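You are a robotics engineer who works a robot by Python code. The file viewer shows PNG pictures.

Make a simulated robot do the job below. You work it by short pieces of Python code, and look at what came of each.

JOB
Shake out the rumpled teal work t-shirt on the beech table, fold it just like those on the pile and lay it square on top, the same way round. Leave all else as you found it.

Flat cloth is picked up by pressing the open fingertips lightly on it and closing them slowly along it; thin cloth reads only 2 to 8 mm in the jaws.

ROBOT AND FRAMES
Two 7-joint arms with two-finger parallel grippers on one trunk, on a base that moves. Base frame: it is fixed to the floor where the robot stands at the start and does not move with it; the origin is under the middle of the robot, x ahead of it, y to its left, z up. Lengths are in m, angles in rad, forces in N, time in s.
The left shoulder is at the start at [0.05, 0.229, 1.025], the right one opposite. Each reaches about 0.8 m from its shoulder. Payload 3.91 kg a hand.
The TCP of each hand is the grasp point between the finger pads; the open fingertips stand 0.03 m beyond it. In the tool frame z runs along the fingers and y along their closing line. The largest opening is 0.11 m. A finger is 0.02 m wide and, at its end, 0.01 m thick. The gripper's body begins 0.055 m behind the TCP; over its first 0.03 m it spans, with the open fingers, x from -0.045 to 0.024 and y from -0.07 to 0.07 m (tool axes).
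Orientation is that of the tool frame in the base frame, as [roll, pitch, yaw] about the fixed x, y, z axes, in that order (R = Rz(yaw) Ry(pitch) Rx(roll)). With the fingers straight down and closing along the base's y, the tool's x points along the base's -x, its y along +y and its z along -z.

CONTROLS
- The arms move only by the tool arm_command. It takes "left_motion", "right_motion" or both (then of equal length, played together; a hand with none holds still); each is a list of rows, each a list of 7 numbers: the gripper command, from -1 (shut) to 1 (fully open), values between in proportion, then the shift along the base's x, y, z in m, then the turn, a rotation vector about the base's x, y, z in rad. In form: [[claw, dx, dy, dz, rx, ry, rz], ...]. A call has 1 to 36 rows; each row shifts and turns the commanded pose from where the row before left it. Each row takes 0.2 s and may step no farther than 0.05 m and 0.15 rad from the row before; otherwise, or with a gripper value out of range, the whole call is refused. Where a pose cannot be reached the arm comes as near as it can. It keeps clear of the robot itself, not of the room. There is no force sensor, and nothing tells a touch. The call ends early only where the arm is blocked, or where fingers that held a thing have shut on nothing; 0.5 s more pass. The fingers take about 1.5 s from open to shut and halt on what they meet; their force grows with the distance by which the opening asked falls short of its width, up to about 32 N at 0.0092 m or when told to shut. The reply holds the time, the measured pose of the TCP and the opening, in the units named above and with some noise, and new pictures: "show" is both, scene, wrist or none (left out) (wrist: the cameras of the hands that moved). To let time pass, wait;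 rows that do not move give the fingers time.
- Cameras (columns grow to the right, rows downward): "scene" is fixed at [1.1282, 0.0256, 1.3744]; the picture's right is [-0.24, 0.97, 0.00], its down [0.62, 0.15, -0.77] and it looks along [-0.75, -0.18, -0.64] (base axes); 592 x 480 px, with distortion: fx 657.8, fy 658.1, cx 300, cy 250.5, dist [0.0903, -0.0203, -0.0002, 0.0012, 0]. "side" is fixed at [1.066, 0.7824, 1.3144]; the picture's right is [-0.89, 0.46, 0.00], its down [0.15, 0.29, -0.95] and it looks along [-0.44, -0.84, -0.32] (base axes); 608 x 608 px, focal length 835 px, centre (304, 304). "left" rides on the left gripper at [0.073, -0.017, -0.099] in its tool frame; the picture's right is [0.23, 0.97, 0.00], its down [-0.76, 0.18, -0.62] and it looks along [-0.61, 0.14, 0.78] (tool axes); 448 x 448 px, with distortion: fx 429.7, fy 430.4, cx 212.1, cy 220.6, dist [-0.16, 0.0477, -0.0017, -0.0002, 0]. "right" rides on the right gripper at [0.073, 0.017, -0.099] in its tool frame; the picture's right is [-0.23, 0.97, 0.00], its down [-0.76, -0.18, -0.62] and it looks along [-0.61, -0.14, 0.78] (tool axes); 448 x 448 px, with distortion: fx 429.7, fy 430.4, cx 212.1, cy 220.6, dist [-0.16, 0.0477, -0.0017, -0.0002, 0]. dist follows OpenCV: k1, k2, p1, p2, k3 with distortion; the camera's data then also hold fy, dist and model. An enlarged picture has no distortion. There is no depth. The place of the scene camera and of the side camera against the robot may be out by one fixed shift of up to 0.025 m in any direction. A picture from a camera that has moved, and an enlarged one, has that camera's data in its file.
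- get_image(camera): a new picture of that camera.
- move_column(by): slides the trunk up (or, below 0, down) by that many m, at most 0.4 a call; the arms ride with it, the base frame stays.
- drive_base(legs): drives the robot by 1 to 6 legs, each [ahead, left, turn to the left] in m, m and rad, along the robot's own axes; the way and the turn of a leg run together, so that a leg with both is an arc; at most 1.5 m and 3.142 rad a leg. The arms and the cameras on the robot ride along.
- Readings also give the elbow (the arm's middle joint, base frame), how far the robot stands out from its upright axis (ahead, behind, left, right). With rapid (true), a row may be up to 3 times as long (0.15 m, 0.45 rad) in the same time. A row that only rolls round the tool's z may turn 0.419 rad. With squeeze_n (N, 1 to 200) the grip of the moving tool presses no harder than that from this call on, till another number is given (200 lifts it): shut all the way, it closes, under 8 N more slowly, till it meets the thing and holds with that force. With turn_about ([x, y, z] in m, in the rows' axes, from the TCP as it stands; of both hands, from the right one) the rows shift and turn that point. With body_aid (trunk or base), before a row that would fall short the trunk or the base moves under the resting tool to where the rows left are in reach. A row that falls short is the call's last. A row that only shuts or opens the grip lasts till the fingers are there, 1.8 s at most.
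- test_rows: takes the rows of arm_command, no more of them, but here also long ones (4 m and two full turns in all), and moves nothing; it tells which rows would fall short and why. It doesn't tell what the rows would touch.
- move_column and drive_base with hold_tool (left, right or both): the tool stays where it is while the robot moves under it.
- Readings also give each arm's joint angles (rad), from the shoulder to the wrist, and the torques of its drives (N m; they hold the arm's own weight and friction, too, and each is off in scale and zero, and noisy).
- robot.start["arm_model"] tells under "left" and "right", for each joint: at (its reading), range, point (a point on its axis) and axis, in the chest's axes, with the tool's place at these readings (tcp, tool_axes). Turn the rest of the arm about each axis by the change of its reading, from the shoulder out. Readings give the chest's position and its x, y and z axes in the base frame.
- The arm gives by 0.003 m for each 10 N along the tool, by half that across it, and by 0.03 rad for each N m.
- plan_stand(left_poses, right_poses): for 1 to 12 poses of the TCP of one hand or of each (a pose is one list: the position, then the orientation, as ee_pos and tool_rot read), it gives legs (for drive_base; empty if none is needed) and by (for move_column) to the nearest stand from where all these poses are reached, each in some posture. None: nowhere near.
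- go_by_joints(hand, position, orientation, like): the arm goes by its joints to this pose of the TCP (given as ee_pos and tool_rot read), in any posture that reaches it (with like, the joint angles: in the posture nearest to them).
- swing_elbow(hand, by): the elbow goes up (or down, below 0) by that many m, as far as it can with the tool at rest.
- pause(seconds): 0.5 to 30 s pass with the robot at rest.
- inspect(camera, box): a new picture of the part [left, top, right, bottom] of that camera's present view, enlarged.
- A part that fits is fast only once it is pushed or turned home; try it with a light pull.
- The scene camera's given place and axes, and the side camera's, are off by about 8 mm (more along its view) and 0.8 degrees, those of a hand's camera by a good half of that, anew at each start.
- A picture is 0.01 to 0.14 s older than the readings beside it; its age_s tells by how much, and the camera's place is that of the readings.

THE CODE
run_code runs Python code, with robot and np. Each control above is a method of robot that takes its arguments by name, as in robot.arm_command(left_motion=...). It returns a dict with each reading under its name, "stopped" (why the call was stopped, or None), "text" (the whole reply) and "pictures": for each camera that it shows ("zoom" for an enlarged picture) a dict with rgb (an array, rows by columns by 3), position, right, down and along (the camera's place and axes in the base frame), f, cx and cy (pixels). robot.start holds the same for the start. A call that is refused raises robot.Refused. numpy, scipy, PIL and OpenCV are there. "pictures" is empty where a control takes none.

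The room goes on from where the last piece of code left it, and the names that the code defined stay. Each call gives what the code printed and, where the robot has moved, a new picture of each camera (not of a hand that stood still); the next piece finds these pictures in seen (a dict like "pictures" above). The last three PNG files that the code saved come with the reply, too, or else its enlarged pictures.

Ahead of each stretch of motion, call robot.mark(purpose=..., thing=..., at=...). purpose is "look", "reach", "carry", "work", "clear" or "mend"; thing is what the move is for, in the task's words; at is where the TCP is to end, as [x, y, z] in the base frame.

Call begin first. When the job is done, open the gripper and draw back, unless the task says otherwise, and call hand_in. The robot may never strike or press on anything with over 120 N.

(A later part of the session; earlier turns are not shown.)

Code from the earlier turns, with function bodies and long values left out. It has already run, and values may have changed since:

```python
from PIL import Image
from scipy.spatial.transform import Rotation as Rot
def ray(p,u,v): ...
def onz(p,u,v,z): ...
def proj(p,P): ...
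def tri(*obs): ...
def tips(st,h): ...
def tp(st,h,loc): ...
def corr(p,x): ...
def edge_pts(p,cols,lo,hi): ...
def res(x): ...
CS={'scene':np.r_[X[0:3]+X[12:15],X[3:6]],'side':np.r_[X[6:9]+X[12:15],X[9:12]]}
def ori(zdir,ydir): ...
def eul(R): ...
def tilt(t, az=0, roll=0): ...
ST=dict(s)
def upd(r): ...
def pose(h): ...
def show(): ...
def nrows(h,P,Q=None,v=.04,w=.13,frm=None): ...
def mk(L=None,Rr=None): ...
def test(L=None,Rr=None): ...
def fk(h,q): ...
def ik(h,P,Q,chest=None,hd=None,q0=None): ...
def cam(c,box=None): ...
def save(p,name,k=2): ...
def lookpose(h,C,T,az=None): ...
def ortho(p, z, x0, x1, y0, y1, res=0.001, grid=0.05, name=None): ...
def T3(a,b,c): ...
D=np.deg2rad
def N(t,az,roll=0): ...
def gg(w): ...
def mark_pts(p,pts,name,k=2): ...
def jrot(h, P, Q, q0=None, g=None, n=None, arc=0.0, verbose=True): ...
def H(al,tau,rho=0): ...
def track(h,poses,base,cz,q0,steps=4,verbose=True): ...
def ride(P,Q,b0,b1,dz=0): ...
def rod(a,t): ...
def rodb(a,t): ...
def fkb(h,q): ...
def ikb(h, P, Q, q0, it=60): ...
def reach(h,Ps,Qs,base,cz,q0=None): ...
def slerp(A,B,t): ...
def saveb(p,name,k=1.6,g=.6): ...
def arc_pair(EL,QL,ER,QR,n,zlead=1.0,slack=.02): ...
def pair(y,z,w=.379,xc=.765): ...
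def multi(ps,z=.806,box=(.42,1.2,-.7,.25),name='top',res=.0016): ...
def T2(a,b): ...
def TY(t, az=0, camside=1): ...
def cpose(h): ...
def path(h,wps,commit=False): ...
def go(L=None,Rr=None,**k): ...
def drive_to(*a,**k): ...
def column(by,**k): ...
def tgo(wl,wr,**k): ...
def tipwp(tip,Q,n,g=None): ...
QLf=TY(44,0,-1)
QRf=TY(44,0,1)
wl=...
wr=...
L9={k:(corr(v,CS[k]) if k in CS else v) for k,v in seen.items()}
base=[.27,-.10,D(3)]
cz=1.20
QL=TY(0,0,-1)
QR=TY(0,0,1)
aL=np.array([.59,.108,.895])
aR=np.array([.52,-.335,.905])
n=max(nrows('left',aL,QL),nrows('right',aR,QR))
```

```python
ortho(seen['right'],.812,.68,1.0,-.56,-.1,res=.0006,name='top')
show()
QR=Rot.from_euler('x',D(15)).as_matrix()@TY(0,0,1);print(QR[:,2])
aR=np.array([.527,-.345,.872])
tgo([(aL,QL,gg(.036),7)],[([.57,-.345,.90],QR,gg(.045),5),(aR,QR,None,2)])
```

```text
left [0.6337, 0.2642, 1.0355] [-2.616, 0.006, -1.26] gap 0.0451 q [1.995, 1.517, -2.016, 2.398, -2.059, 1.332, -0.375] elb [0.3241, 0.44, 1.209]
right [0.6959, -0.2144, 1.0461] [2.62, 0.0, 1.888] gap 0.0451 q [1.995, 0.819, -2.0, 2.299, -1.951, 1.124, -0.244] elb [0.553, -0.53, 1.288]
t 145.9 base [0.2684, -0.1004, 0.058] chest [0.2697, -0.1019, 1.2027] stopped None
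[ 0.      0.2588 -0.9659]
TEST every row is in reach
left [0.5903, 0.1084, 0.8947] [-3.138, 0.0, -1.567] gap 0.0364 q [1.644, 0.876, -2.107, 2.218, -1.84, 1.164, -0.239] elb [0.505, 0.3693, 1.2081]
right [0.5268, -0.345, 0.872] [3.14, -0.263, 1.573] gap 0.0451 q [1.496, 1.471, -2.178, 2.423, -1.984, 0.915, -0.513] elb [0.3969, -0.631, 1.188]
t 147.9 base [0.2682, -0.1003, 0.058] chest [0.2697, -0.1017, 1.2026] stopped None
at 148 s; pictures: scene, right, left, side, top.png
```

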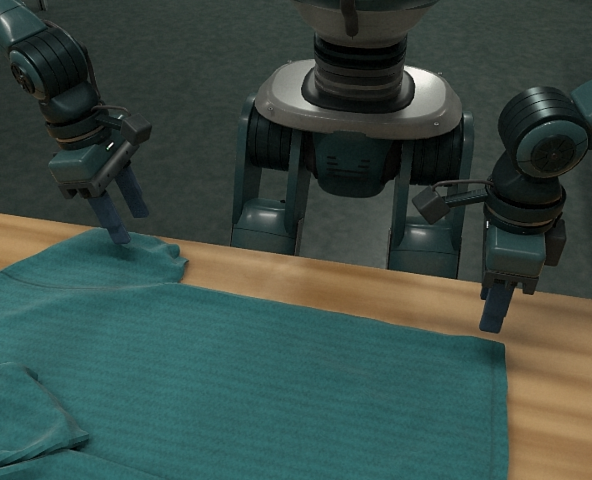

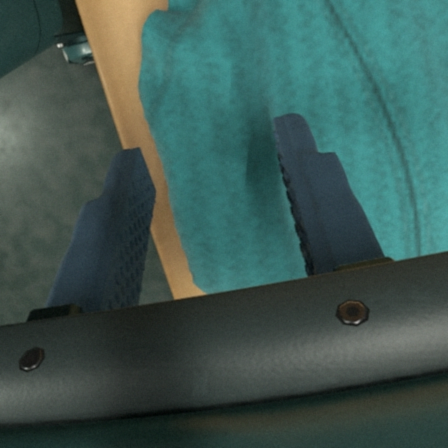

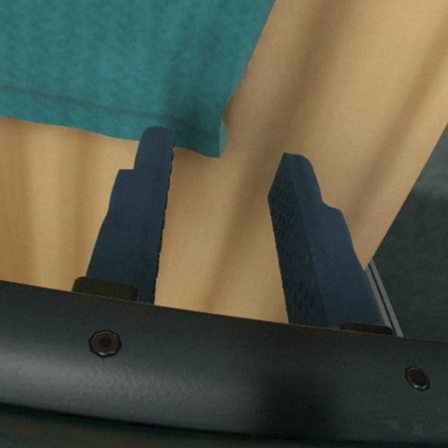

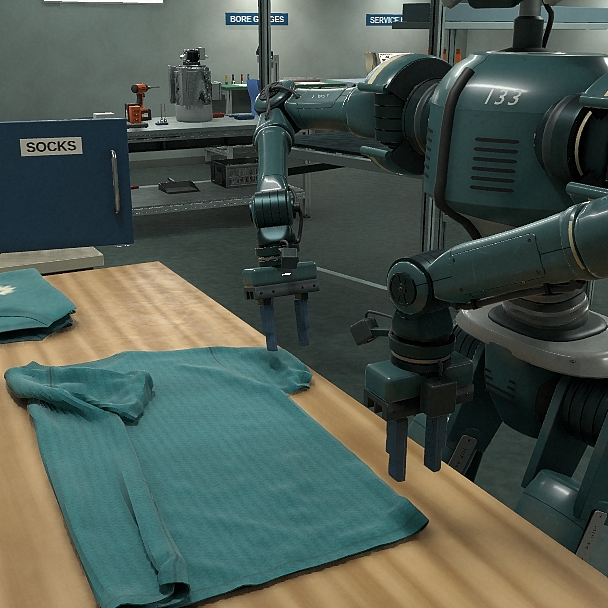

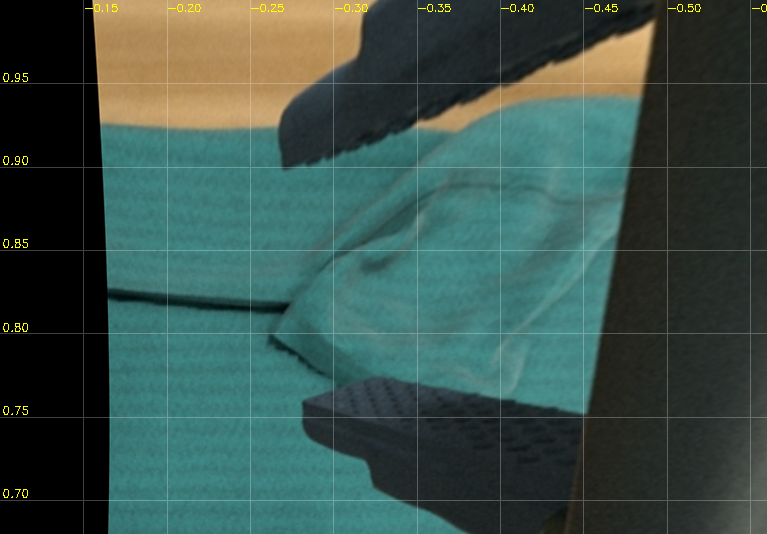

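```python
L10={k:(corr(v,CS[k]) if k in CS else v) for k,v in seen.items()}
a_=ortho(L10['left'],.805,.51,.67,.02,.18,res=.0003,grid=.02);b_=ortho(L10['right'],.812,.46,.62,-.43,-.27,res=.0003,grid=.02)
Image.fromarray(np.hstack([a_[:530,:530],b_[:530,:530]])).save('top.png')
print('table edge',onz(L10['right'],77,2,.8),onz(L10['right'],173,298,.8))
saveb(cam('scene',[60,190,200,310]),'h1',1.6,.7)
```

```text
table edge [ 0.4827 -0.2705  0.8   ] [ 0.4863 -0.4162  0.8   ]
at 148 s; pictures: top.png, h1.png
```

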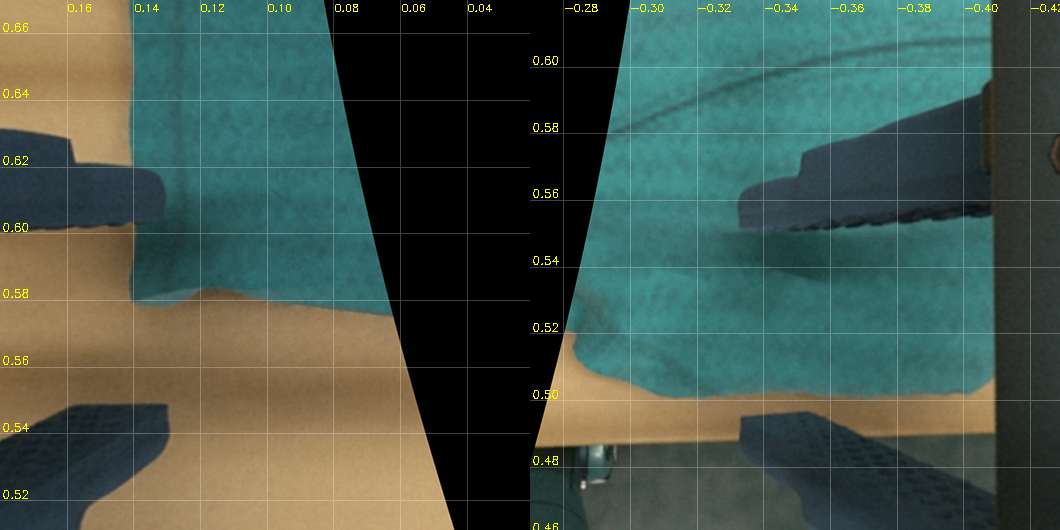

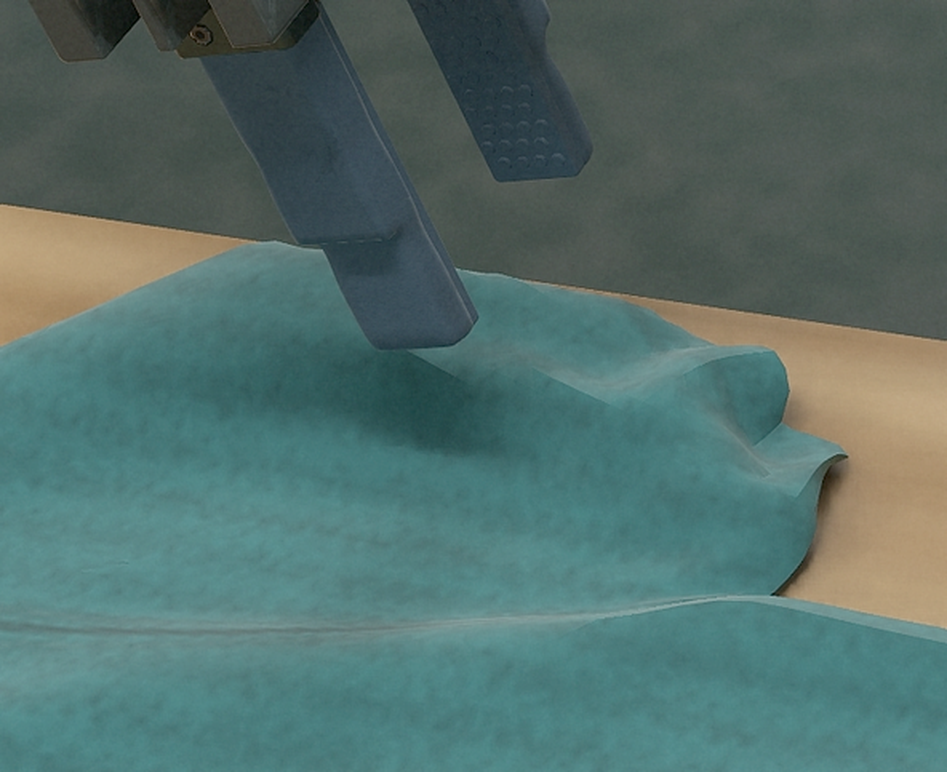

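```python
gL=np.array([.593,.115,.831]);gR=np.array([.5145,-.363,.8345])
wl=[(gL+[0,0,.012],QL,gg(.036),3),(gL,QL,None,2)];wr=[(gR+[0,0,.02],QR,gg(.036),3),(gR,QR,None,2)]
if tgo(wl,wr):
    print(ST['left_joint torques'],ST['right_joint torques'])
    save(cam('right'),'h1',1.3);save(cam('left'),'h2',1.3)
```

```text
TEST every row is in reach
left [0.5931, 0.1145, 0.8346] [-3.136, -0.002, -1.567] gap 0.0361 q [1.522, 0.829, -2.176, 2.103, -1.967, 1.045, -0.234] elb [0.514, 0.36, 1.1811]
right [0.5139, -0.3627, 0.8342] [3.138, -0.263, 1.576] gap 0.0361 q [1.403, 1.478, -2.238, 2.349, -2.084, 0.794, -0.545] elb [0.3919, -0.6319, 1.1829]
t 149.4 base [0.2682, -0.1003, 0.058] chest [0.2692, -0.102, 1.2027] stopped None
[7.18, 0.53, 2.87, 0.05, -0.2, -0.36, 0.0] [3.92, 1.21, 3.29, 2.71, -0.09, -0.31, 0.13]
at 149 s; pictures: scene, right, left, side, h1.png, h2.png
```

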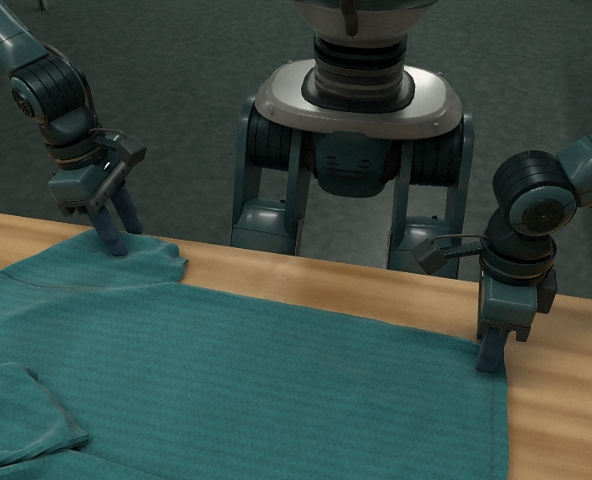

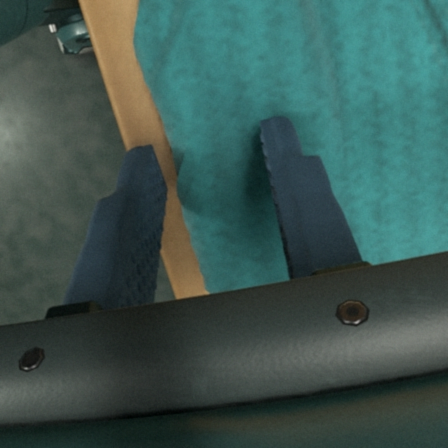

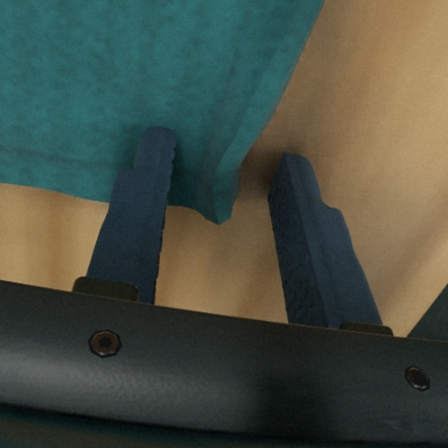

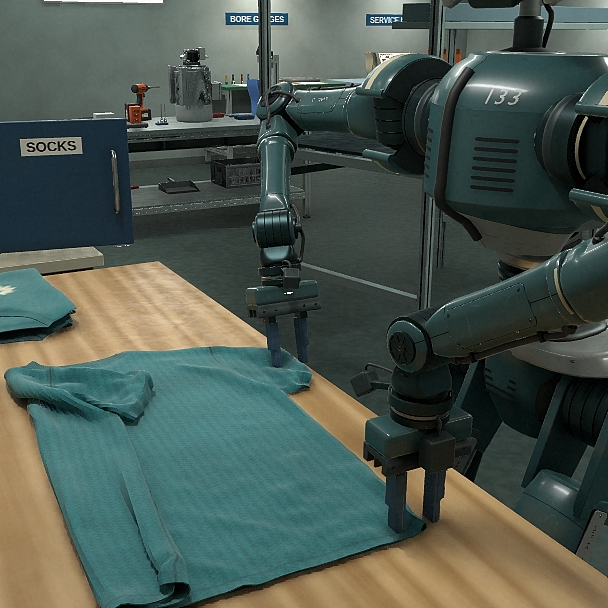

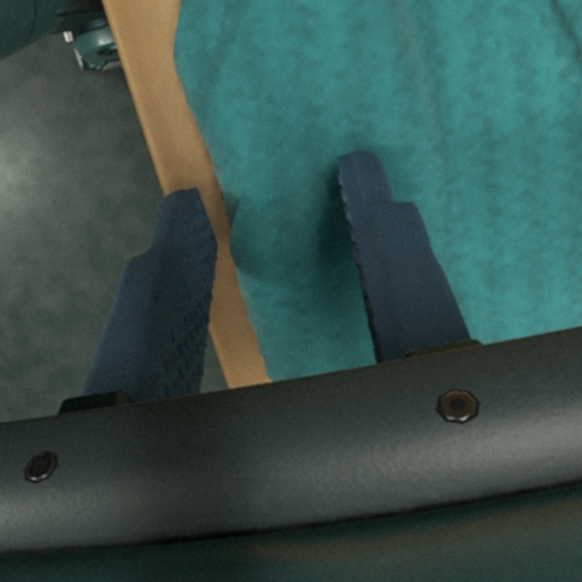

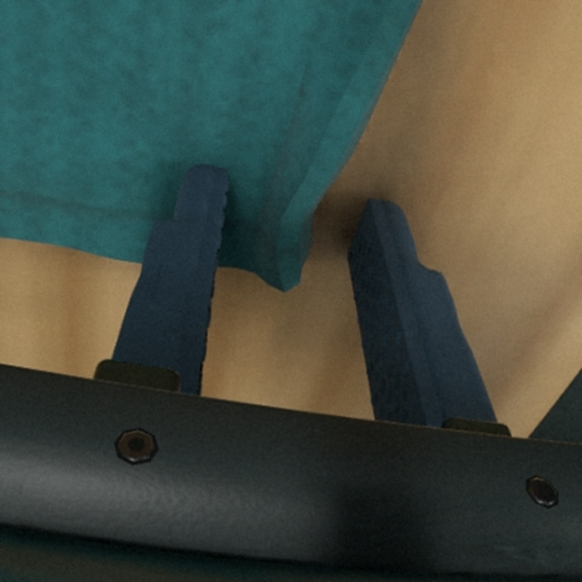

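```python
go([(None,None,None,1),(gL+[.013,0,0],None,-1,6),(None,None,-1,1)],[(gR+[0,0,-.003],None,None,1),(gR+[.012,0,-.003],None,-1,6),(None,None,-1,1)]);show()
def RX(a,Q): return Rot.from_euler('x',D(a)).as_matrix()@Q
robot.mark(purpose='work',thing='teal work t-shirt',at=[.74,.113,.85])
if ST['left_finger_gap']>.001 and ST['right_finger_gap']>.001:
    wl=[tipwp([.615,.115,.828],QL,2),tipwp([.64,.115,.852],QL,2),tipwp([.672,.115,.862],TY(-6,0,-1),3)]
    wr=[tipwp([.545,-.356,.845],QR,2),tipwp([.59,-.357,.90],RX(10,TY(0,0,1)),2),tipwp([.665,-.358,.935],RX(5,TY(-3,0,1)),3)]
    tgo(wl,wr)
```

```text
left [0.6071, 0.1143, 0.8347] [-3.14, -0.005, -1.569] gap 0.0028 q [1.524, 0.813, -2.161, 2.054, -1.923, 1.038, -0.281] elb [0.518, 0.356, 1.1809]
right [0.5249, -0.3628, 0.8337] [3.14, -0.263, 1.574] gap 0.0036 q [1.41, 1.452, -2.22, 2.32, -2.044, 0.796, -0.559] elb [0.3999, -0.6301, 1.182]
t 151.2 base [0.2682, -0.1004, 0.058] chest [0.269, -0.102, 1.2026] stopped None
TEST every row is in reach
left [0.6751, 0.1148, 0.8917] [3.039, -0.002, -1.571] gap 0.0028 q [1.618, 0.738, -2.03, 1.815, -1.546, 1.203, -0.581] elb [0.5369, 0.3381, 1.2049]
right [0.6666, -0.3602, 0.9646] [-3.091, -0.089, 1.575] gap 0.0034 q [1.686, 1.187, -1.871, 2.053, -1.525, 1.339, -0.675] elb [0.4827, -0.6, 1.212]
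t 153.1 base [0.2682, -0.1004, 0.058] chest [0.2696, -0.1019, 1.2024] stopped None
at 153 s; pictures: scene, right, left, side
```

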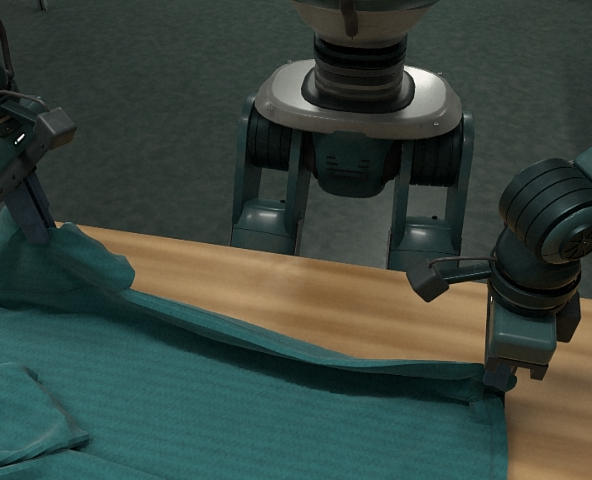

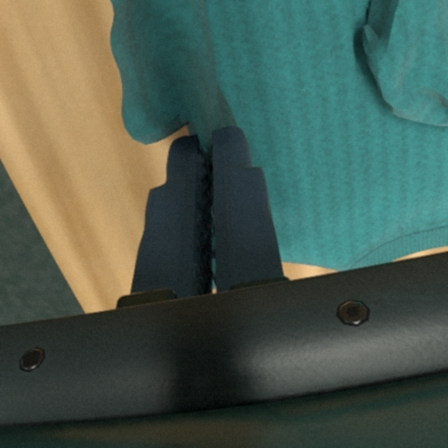

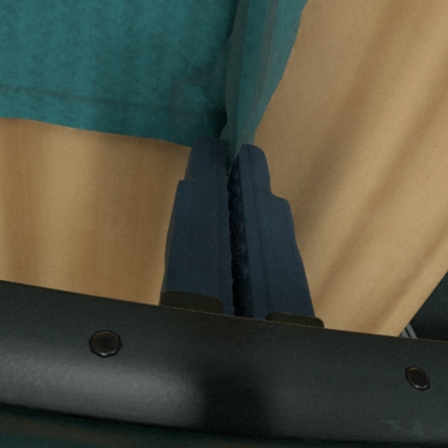

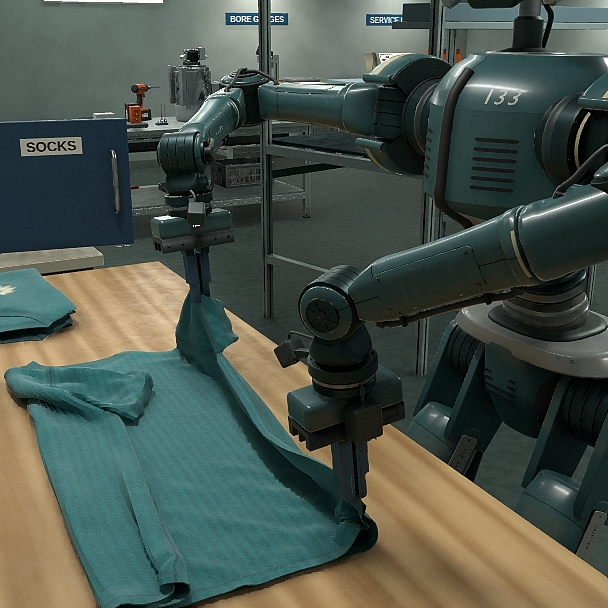

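```python
saveb(cam('side',[290,460,400,570]),'h1',1.4,.6);saveb(cam('side',[150,270,300,420]),'h2',1.4,.6)
```

```text
at 154 s; pictures: h1.png, h2.png
```

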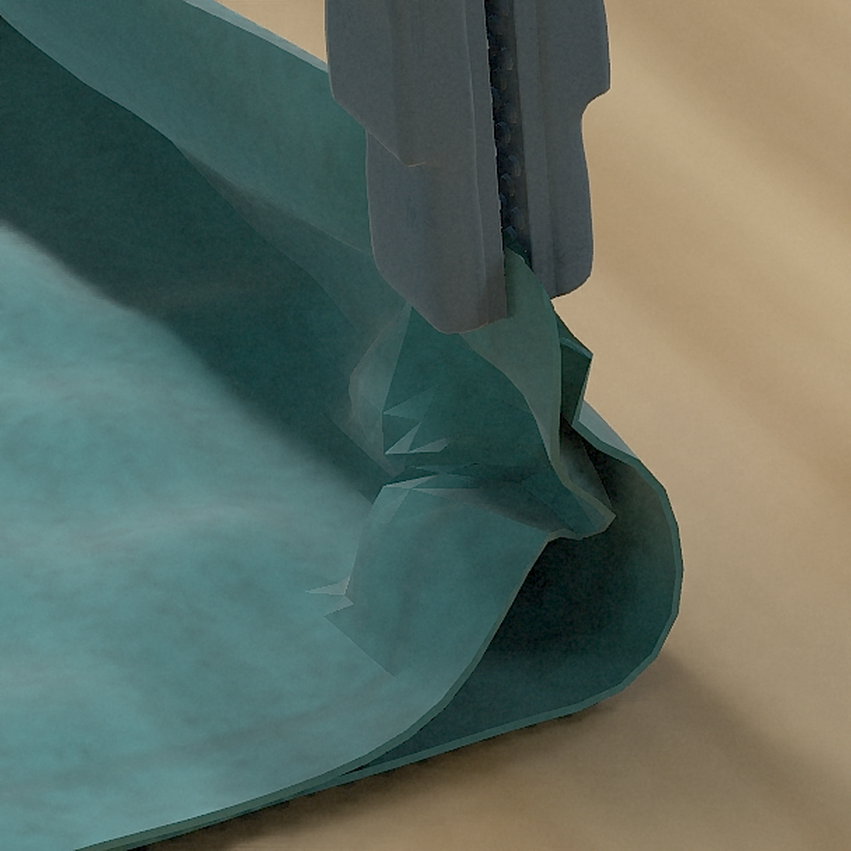

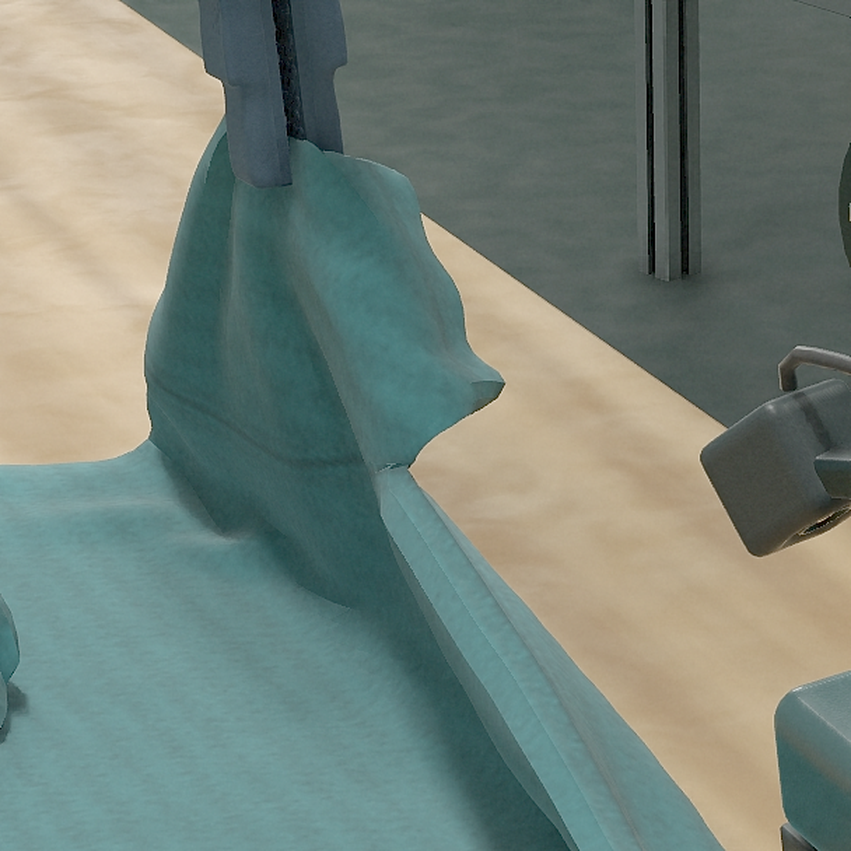

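```python
wl=[tipwp([.71,.116,.868],TY(-14,0,-1),3),tipwp([.742,.118,.848],TY(-22,0,-1),3)]
wr=[tipwp([.735,-.359,.922],TY(-8,0,1),3),tipwp([.79,-.36,.872],TY(-16,0,1),3)]
if tgo(wl,wr):
    multi([cam(k) for k in('left','right','side','scene')],z=.807,box=(.55,1.0,-.62,.22),res=.0014)
```

```text
TEST every row is in reach
left [0.7535, 0.1182, 0.8759] [2.761, -0.003, -1.567] gap 0.0028 q [1.48, 0.44, -1.946, 1.115, -1.239, 1.48, -1.012] elb [0.5861, 0.2612, 1.169]
right [0.7983, -0.3595, 0.9002] [-2.862, -0.002, 1.569] gap 0.0034 q [1.492, 0.672, -1.848, 1.162, -1.351, 1.487, -1.054] elb [0.596, -0.4899, 1.177]
t 155.5 base [0.2682, -0.1004, 0.058] chest [0.2699, -0.102, 1.2024] stopped None
at 156 s; pictures: scene, right, left, side, top.png
```

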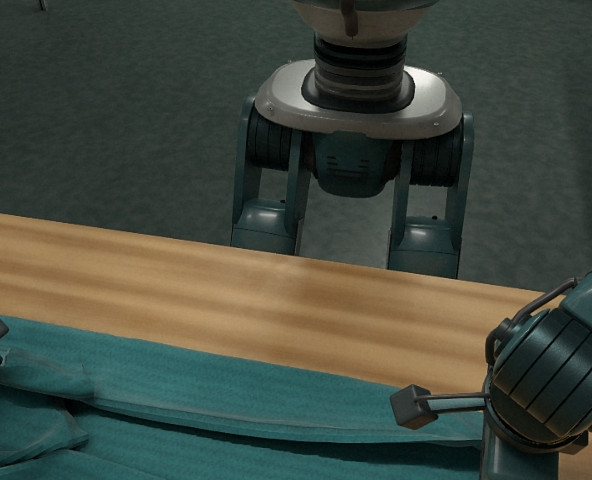

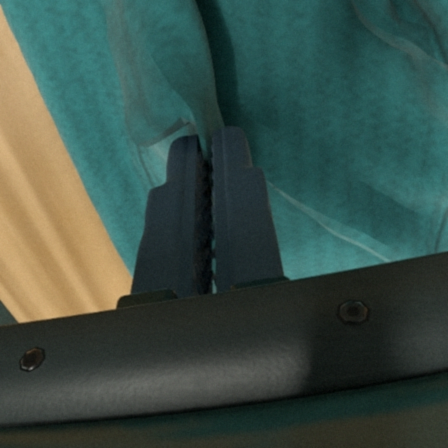

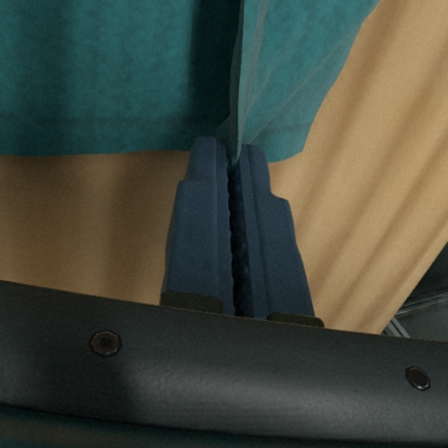

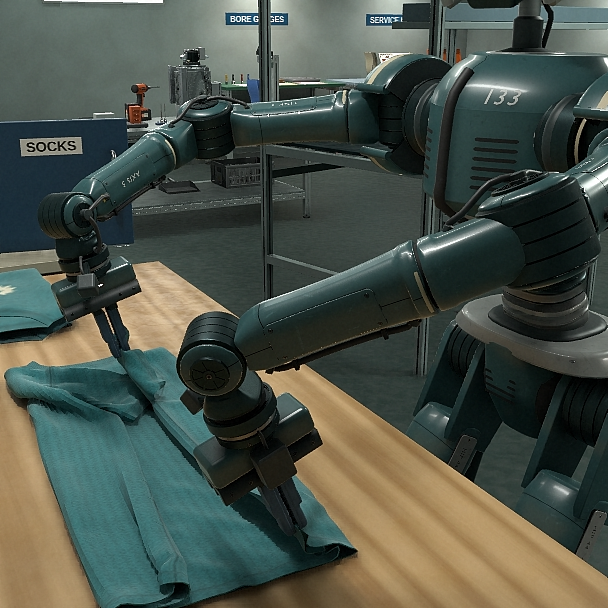

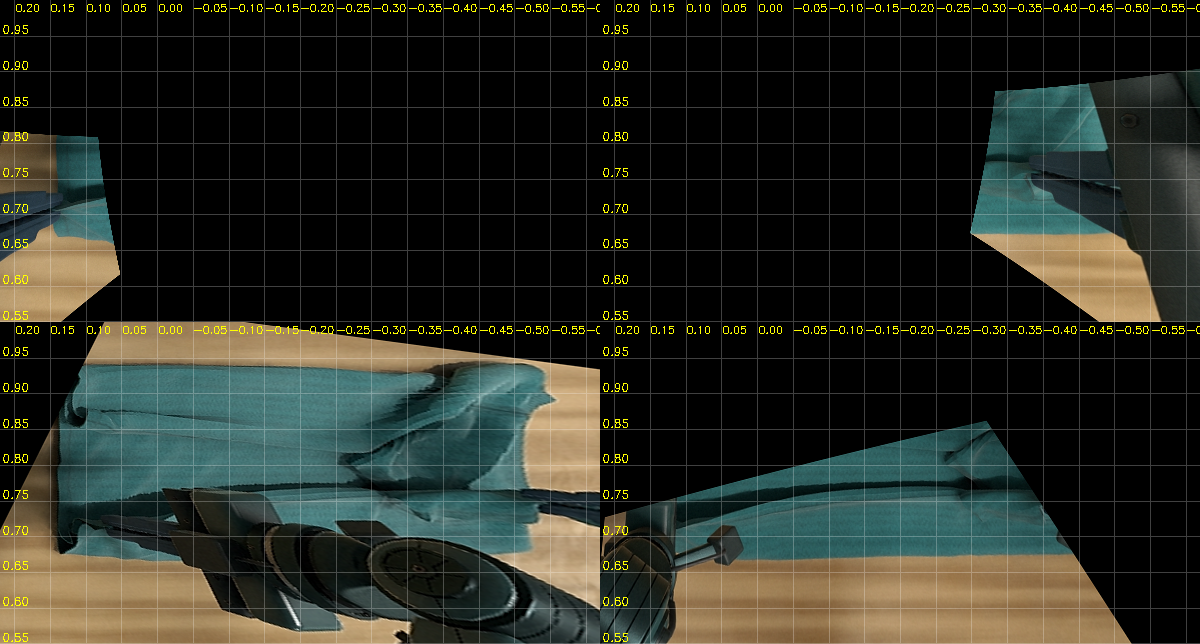

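```python
QLf=TY(-30,0,-1);QRf=TY(-22,0,1)
wl=[tipwp([.757,.118,.826],QLf,3),(None,None,gg(.02),1),(None,None,None,1),tipwp([.785,.118,.855],TY(-22,0,-1),3,gg(.022)),tipwp([.80,.118,.94],TY(0,0,-1),3,gg(.04))]
wr=[tipwp([.808,-.36,.84],QRf,3),(None,None,gg(.02),1),(None,None,None,1),tipwp([.83,-.36,.87],TY(-15,0,1),3,gg(.022)),tipwp([.82,-.33,.97],TY(5,0,1),3,gg(.04))]
tgo(wl,wr)
```

```text
TEST every row is in reach
left [0.8004, 0.1174, 0.9705] [-3.136, -0.005, -1.573] gap 0.0398 q [1.721, 0.564, -1.951, 1.388, -1.384, 1.295, -0.855] elb [0.5681, 0.295, 1.2369]
right [0.8175, -0.3297, 1.0] [3.054, 0.003, 1.569] gap 0.0395 q [1.724, 0.792, -1.841, 1.527, -1.52, 1.356, -0.787] elb [0.574, -0.5209, 1.233]
t 159.2 base [0.2681, -0.1004, 0.058] chest [0.2699, -0.1018, 1.2033] stopped None
at 159 s; pictures: scene, right, left, side
```

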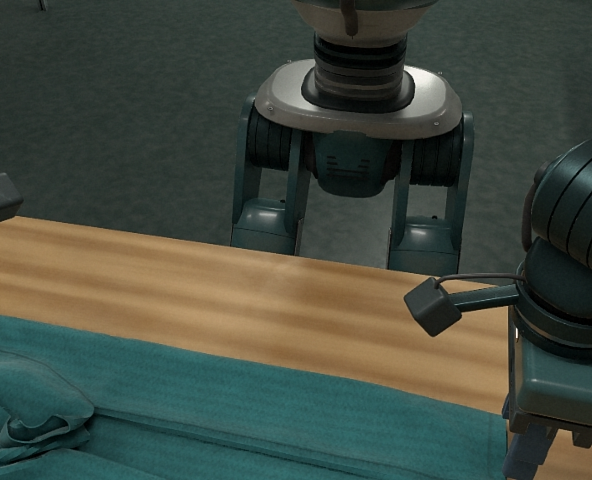

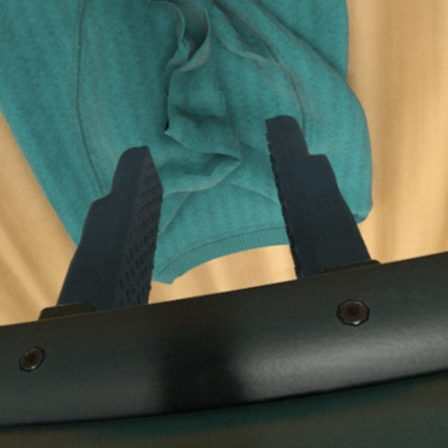

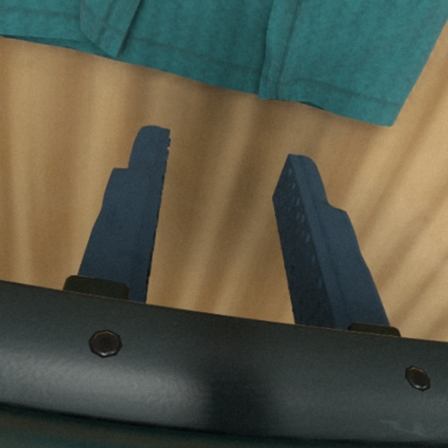

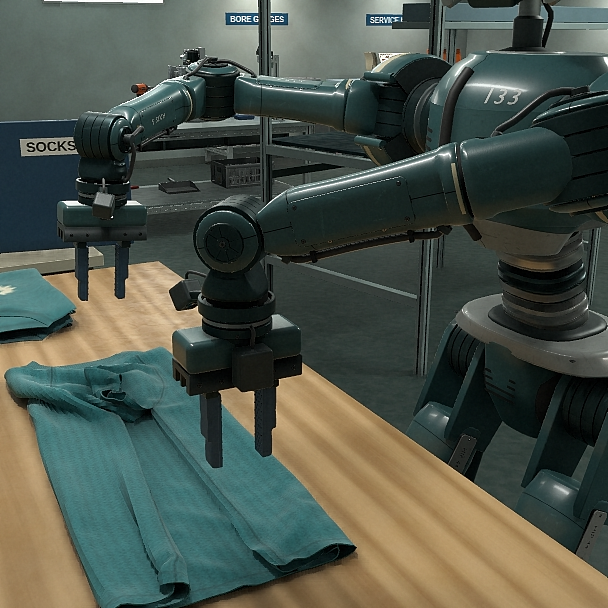

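```python
L11={k:(corr(v,CS[k]) if k in CS else v) for k,v in seen.items()}
multi([L11[k] for k in('left','right','side','scene')],z=.808,box=(.6,1.0,-.62,.22),res=.0014)
saveb(cam('side',[0,330,200,450]),'h1',1.7,.7);saveb(cam('side',[80,480,370,608]),'h2',1.8,.7)
```

```text
at 160 s; pictures: top.png, h1.png, h2.png
```

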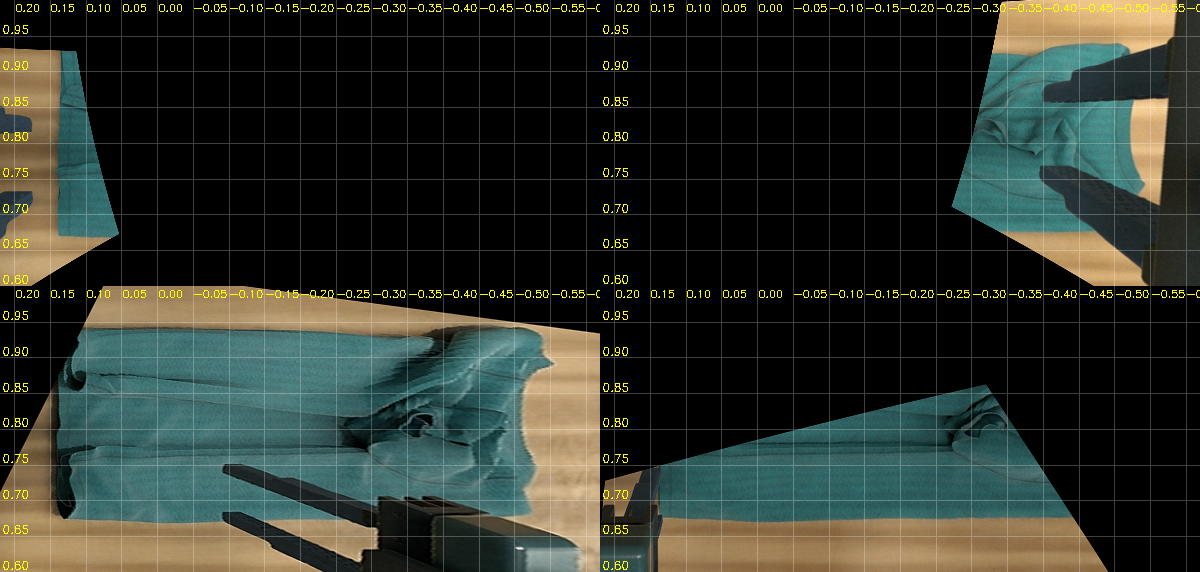

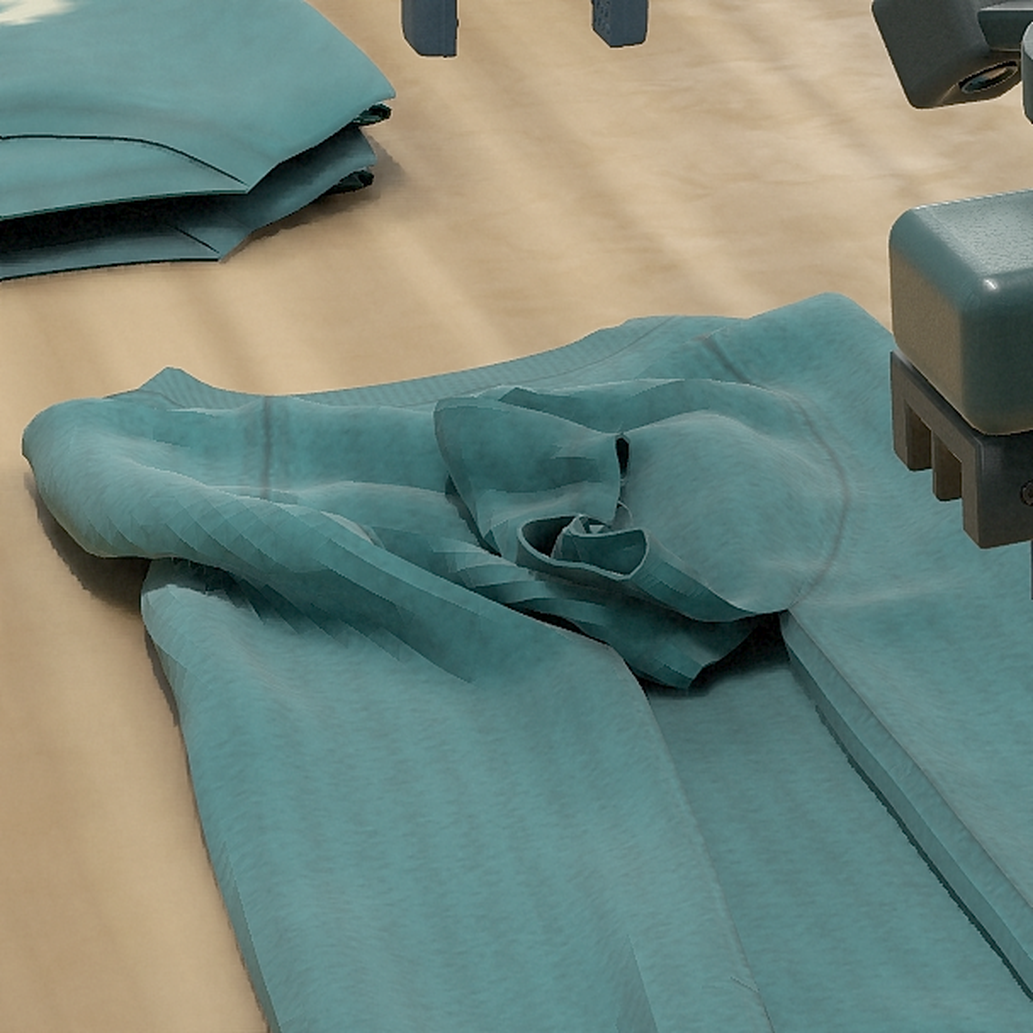

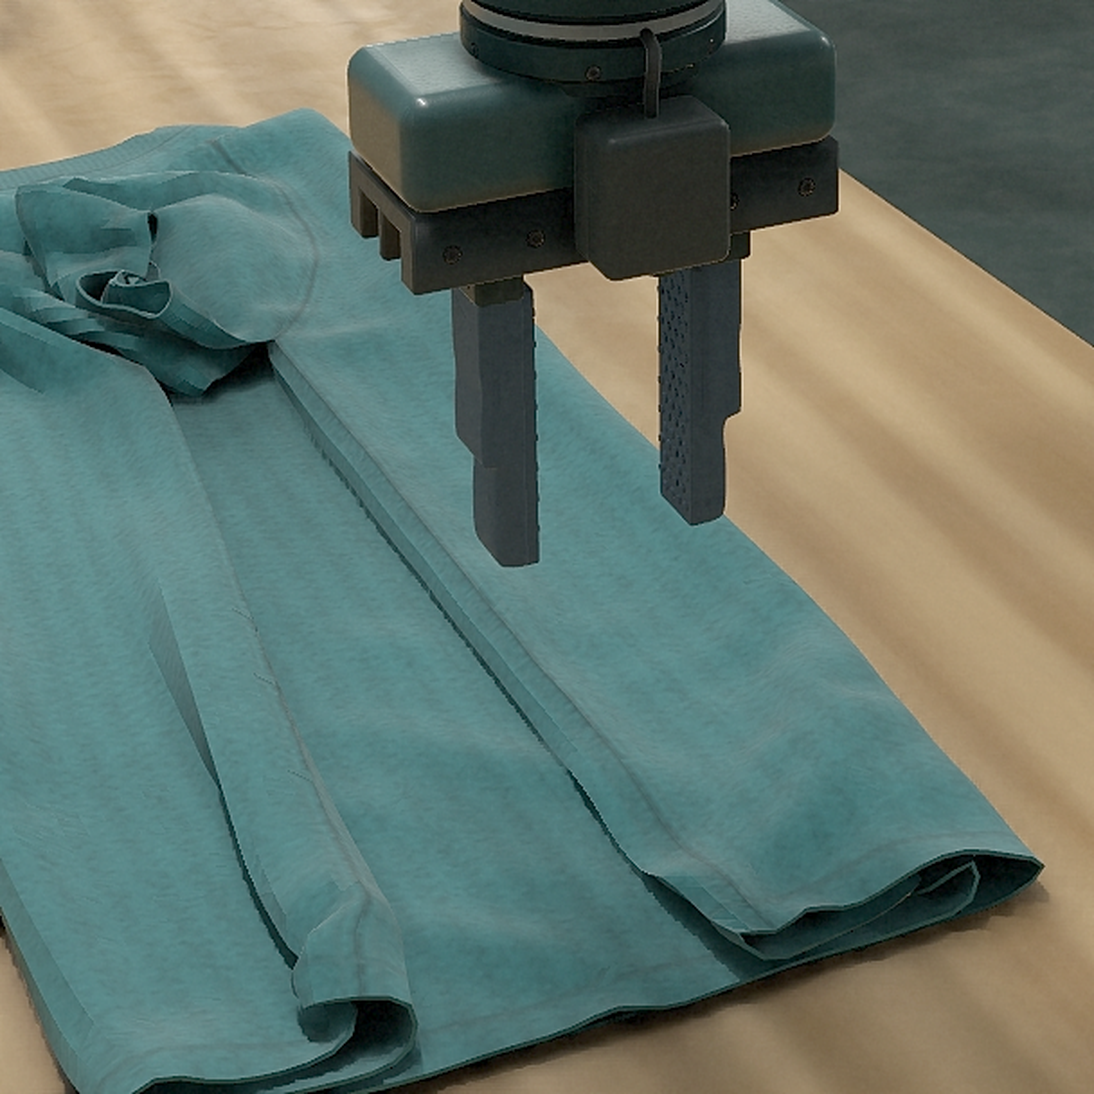

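```python
n1=cam('side',[70,355,170,425]);n2=cam('right',[110,0,320,210]);n3=cam('scene',[0,380,100,480])
saveb(n1,'h1',1.5,.7);saveb(n2,'h2',2,.75);saveb(n3,'h3',1.5,.7)
```

```text
at 160 s; pictures: h1.png, h2.png, h3.png
```

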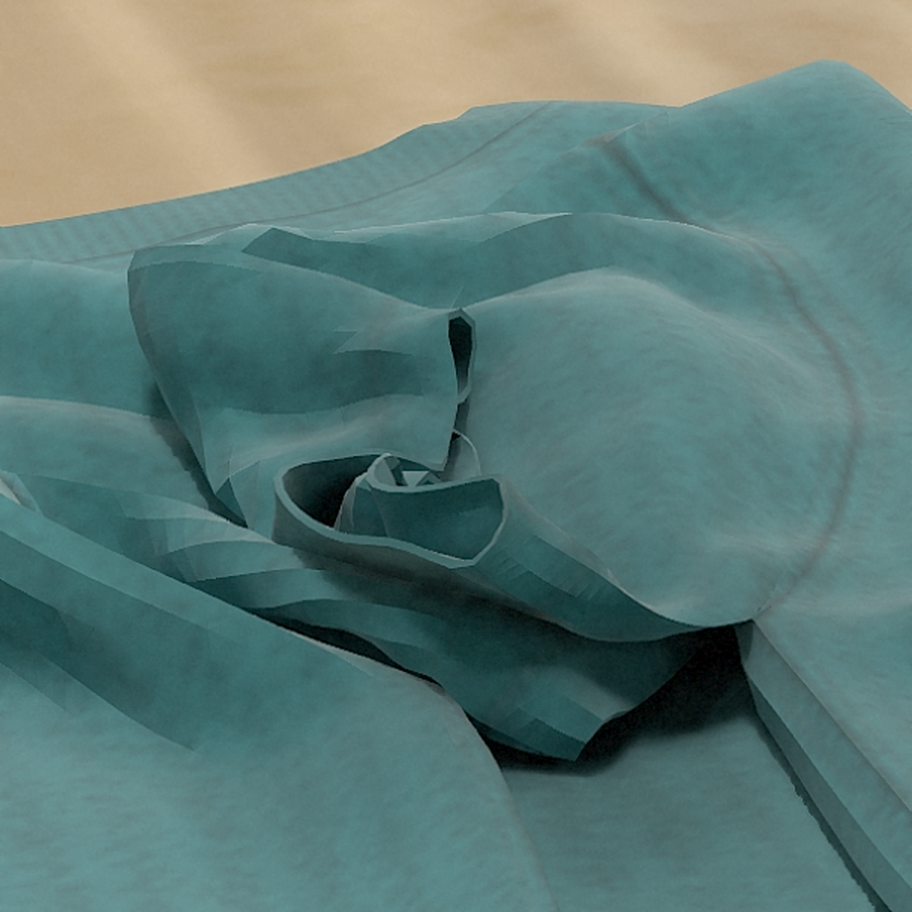

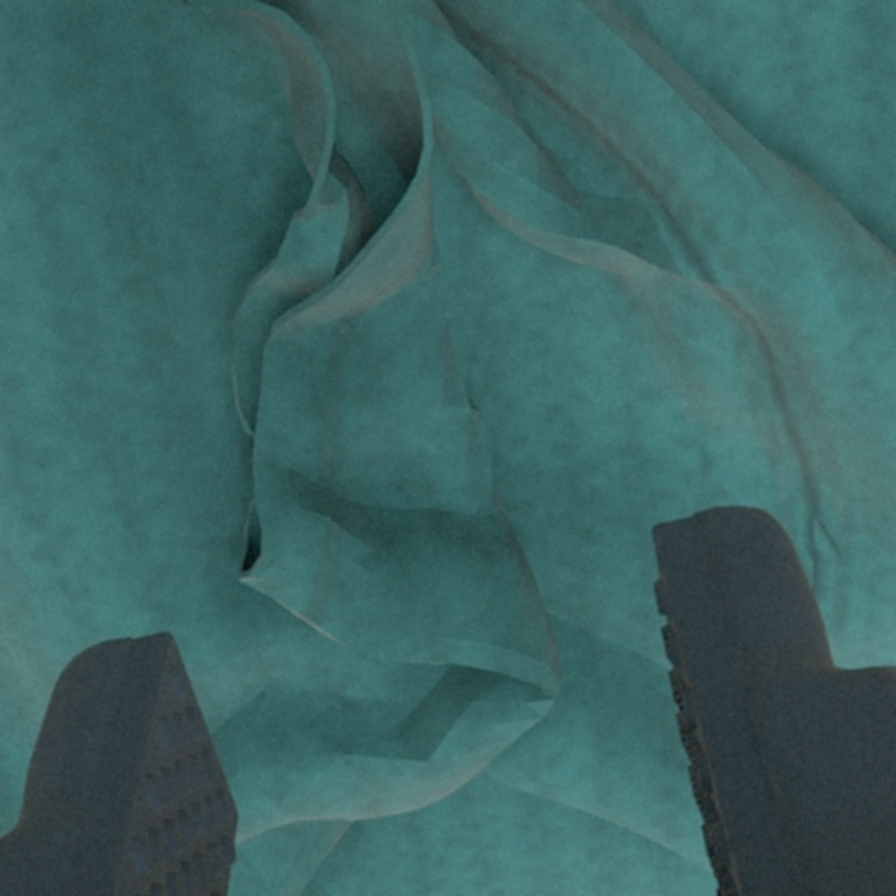

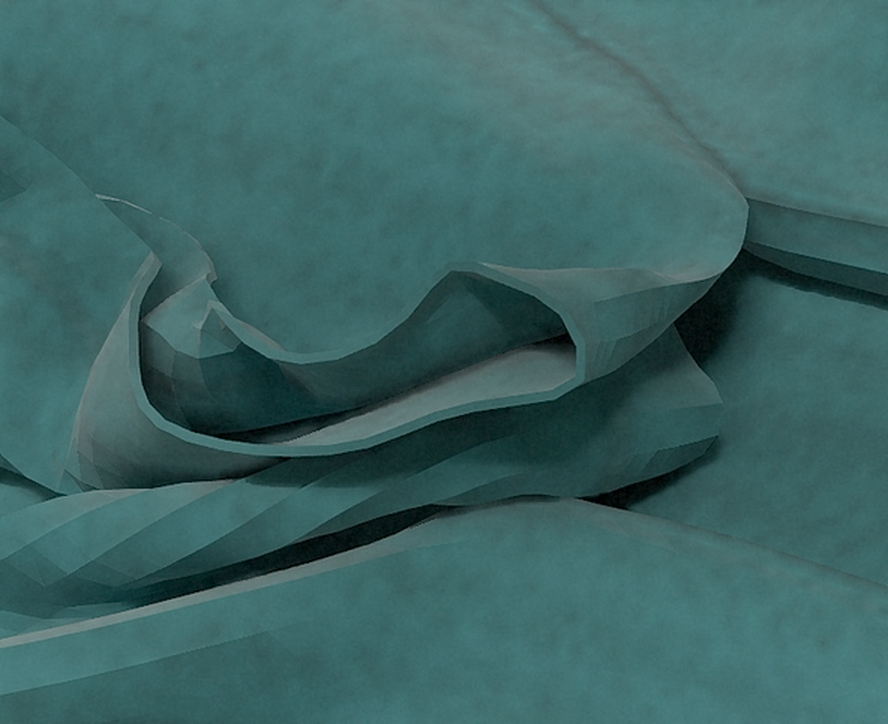

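```python
def TT(**k):
    o=[]
    for c,(u,v) in k.items():
        p,f={'s':(n1,1.5),'r':(n2,2),'c':(n3,1.5)}[c];o.append((p,u/f,v/f))
    return tri(*o)
print('top corner',TT(s=(460,313),r=(245,577)))
print('cuff mid',TT(s=(443,470),r=(272,328),c=(150,258)))
print('rim far',TT(s=(280,480),r=(432,130),c=(160,420)))
print('rim low',TT(s=(497,480),r=(235,12),c=(470,265)))
print('fold top',TT(s=(133,262),r=(557,690)))
print('fold bottom',TT(s=(240,520),r=(436,265),c=(65,480)))
print('armpit',TT(s=(752,620),c=(748,205)))
print('far sleeve corner',TT(s=(578,755),c=(716,440)))
```

```text
top corner (array([ 0.7893, -0.3783,  0.8319]), [0.0007, 0.0007])
cuff mid (array([ 0.8038, -0.3441,  0.8192]), [0.0015, 0.0003, 0.0018])
rim far (array([ 0.8349, -0.3184,  0.8345]), [0.0011, 0.0004, 0.0014])
rim low (array([ 0.8086, -0.2927,  0.8393]), [0.0024, 0.0053, 0.0041])
fold top (array([ 0.8354, -0.4105,  0.8374]), [0.0007, 0.0007])
fold bottom (array([ 0.8346, -0.3408,  0.8165]), [0.0032, 0.0038, 0.0045])
armpit (array([ 0.7757, -0.2686,  0.8189]), [0.0016, 0.0016])
far sleeve corner (array([ 0.8053, -0.261 ,  0.8066]), [0.0007, 0.0007])
at 160 s; pictures: none, as the robot has not moved
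```

```python
Qc=TY(35,0,1)
robot.mark(purpose='reach',thing='teal work t-shirt',at=[.792,-.379,.855])
wr=[tipwp([.782,-.379,.865],Qc,5,gg(.03)),tipwp([.788,-.379,.833],Qc,2),tipwp([.810,-.380,.830],Qc,3)]
if tgo(None,wr):
    saveb(cam('side',[60,330,200,430]),'h1',1.5,.7);saveb(cam('right',[110,40,320,250]),'h2',2,.75)
```

```text
TEST every row is in reach
left [0.8004, 0.1176, 0.9703] [-3.14, -0.005, -1.572] gap 0.0398 q [1.723, 0.562, -1.951, 1.384, -1.381, 1.3, -0.859] elb [0.5681, 0.2941, 1.236]
right [0.7932, -0.3795, 0.8541] [2.533, 0.003, 1.574] gap 0.0302 q [1.407, 1.035, -2.007, 1.829, -2.536, 0.789, -0.188] elb [0.5173, -0.575, 1.1659]
t 162.1 base [0.2682, -0.1004, 0.058] chest [0.2698, -0.1019, 1.2021] stopped None
at 162 s; pictures: scene, right, side, h1.png, h2.png
```

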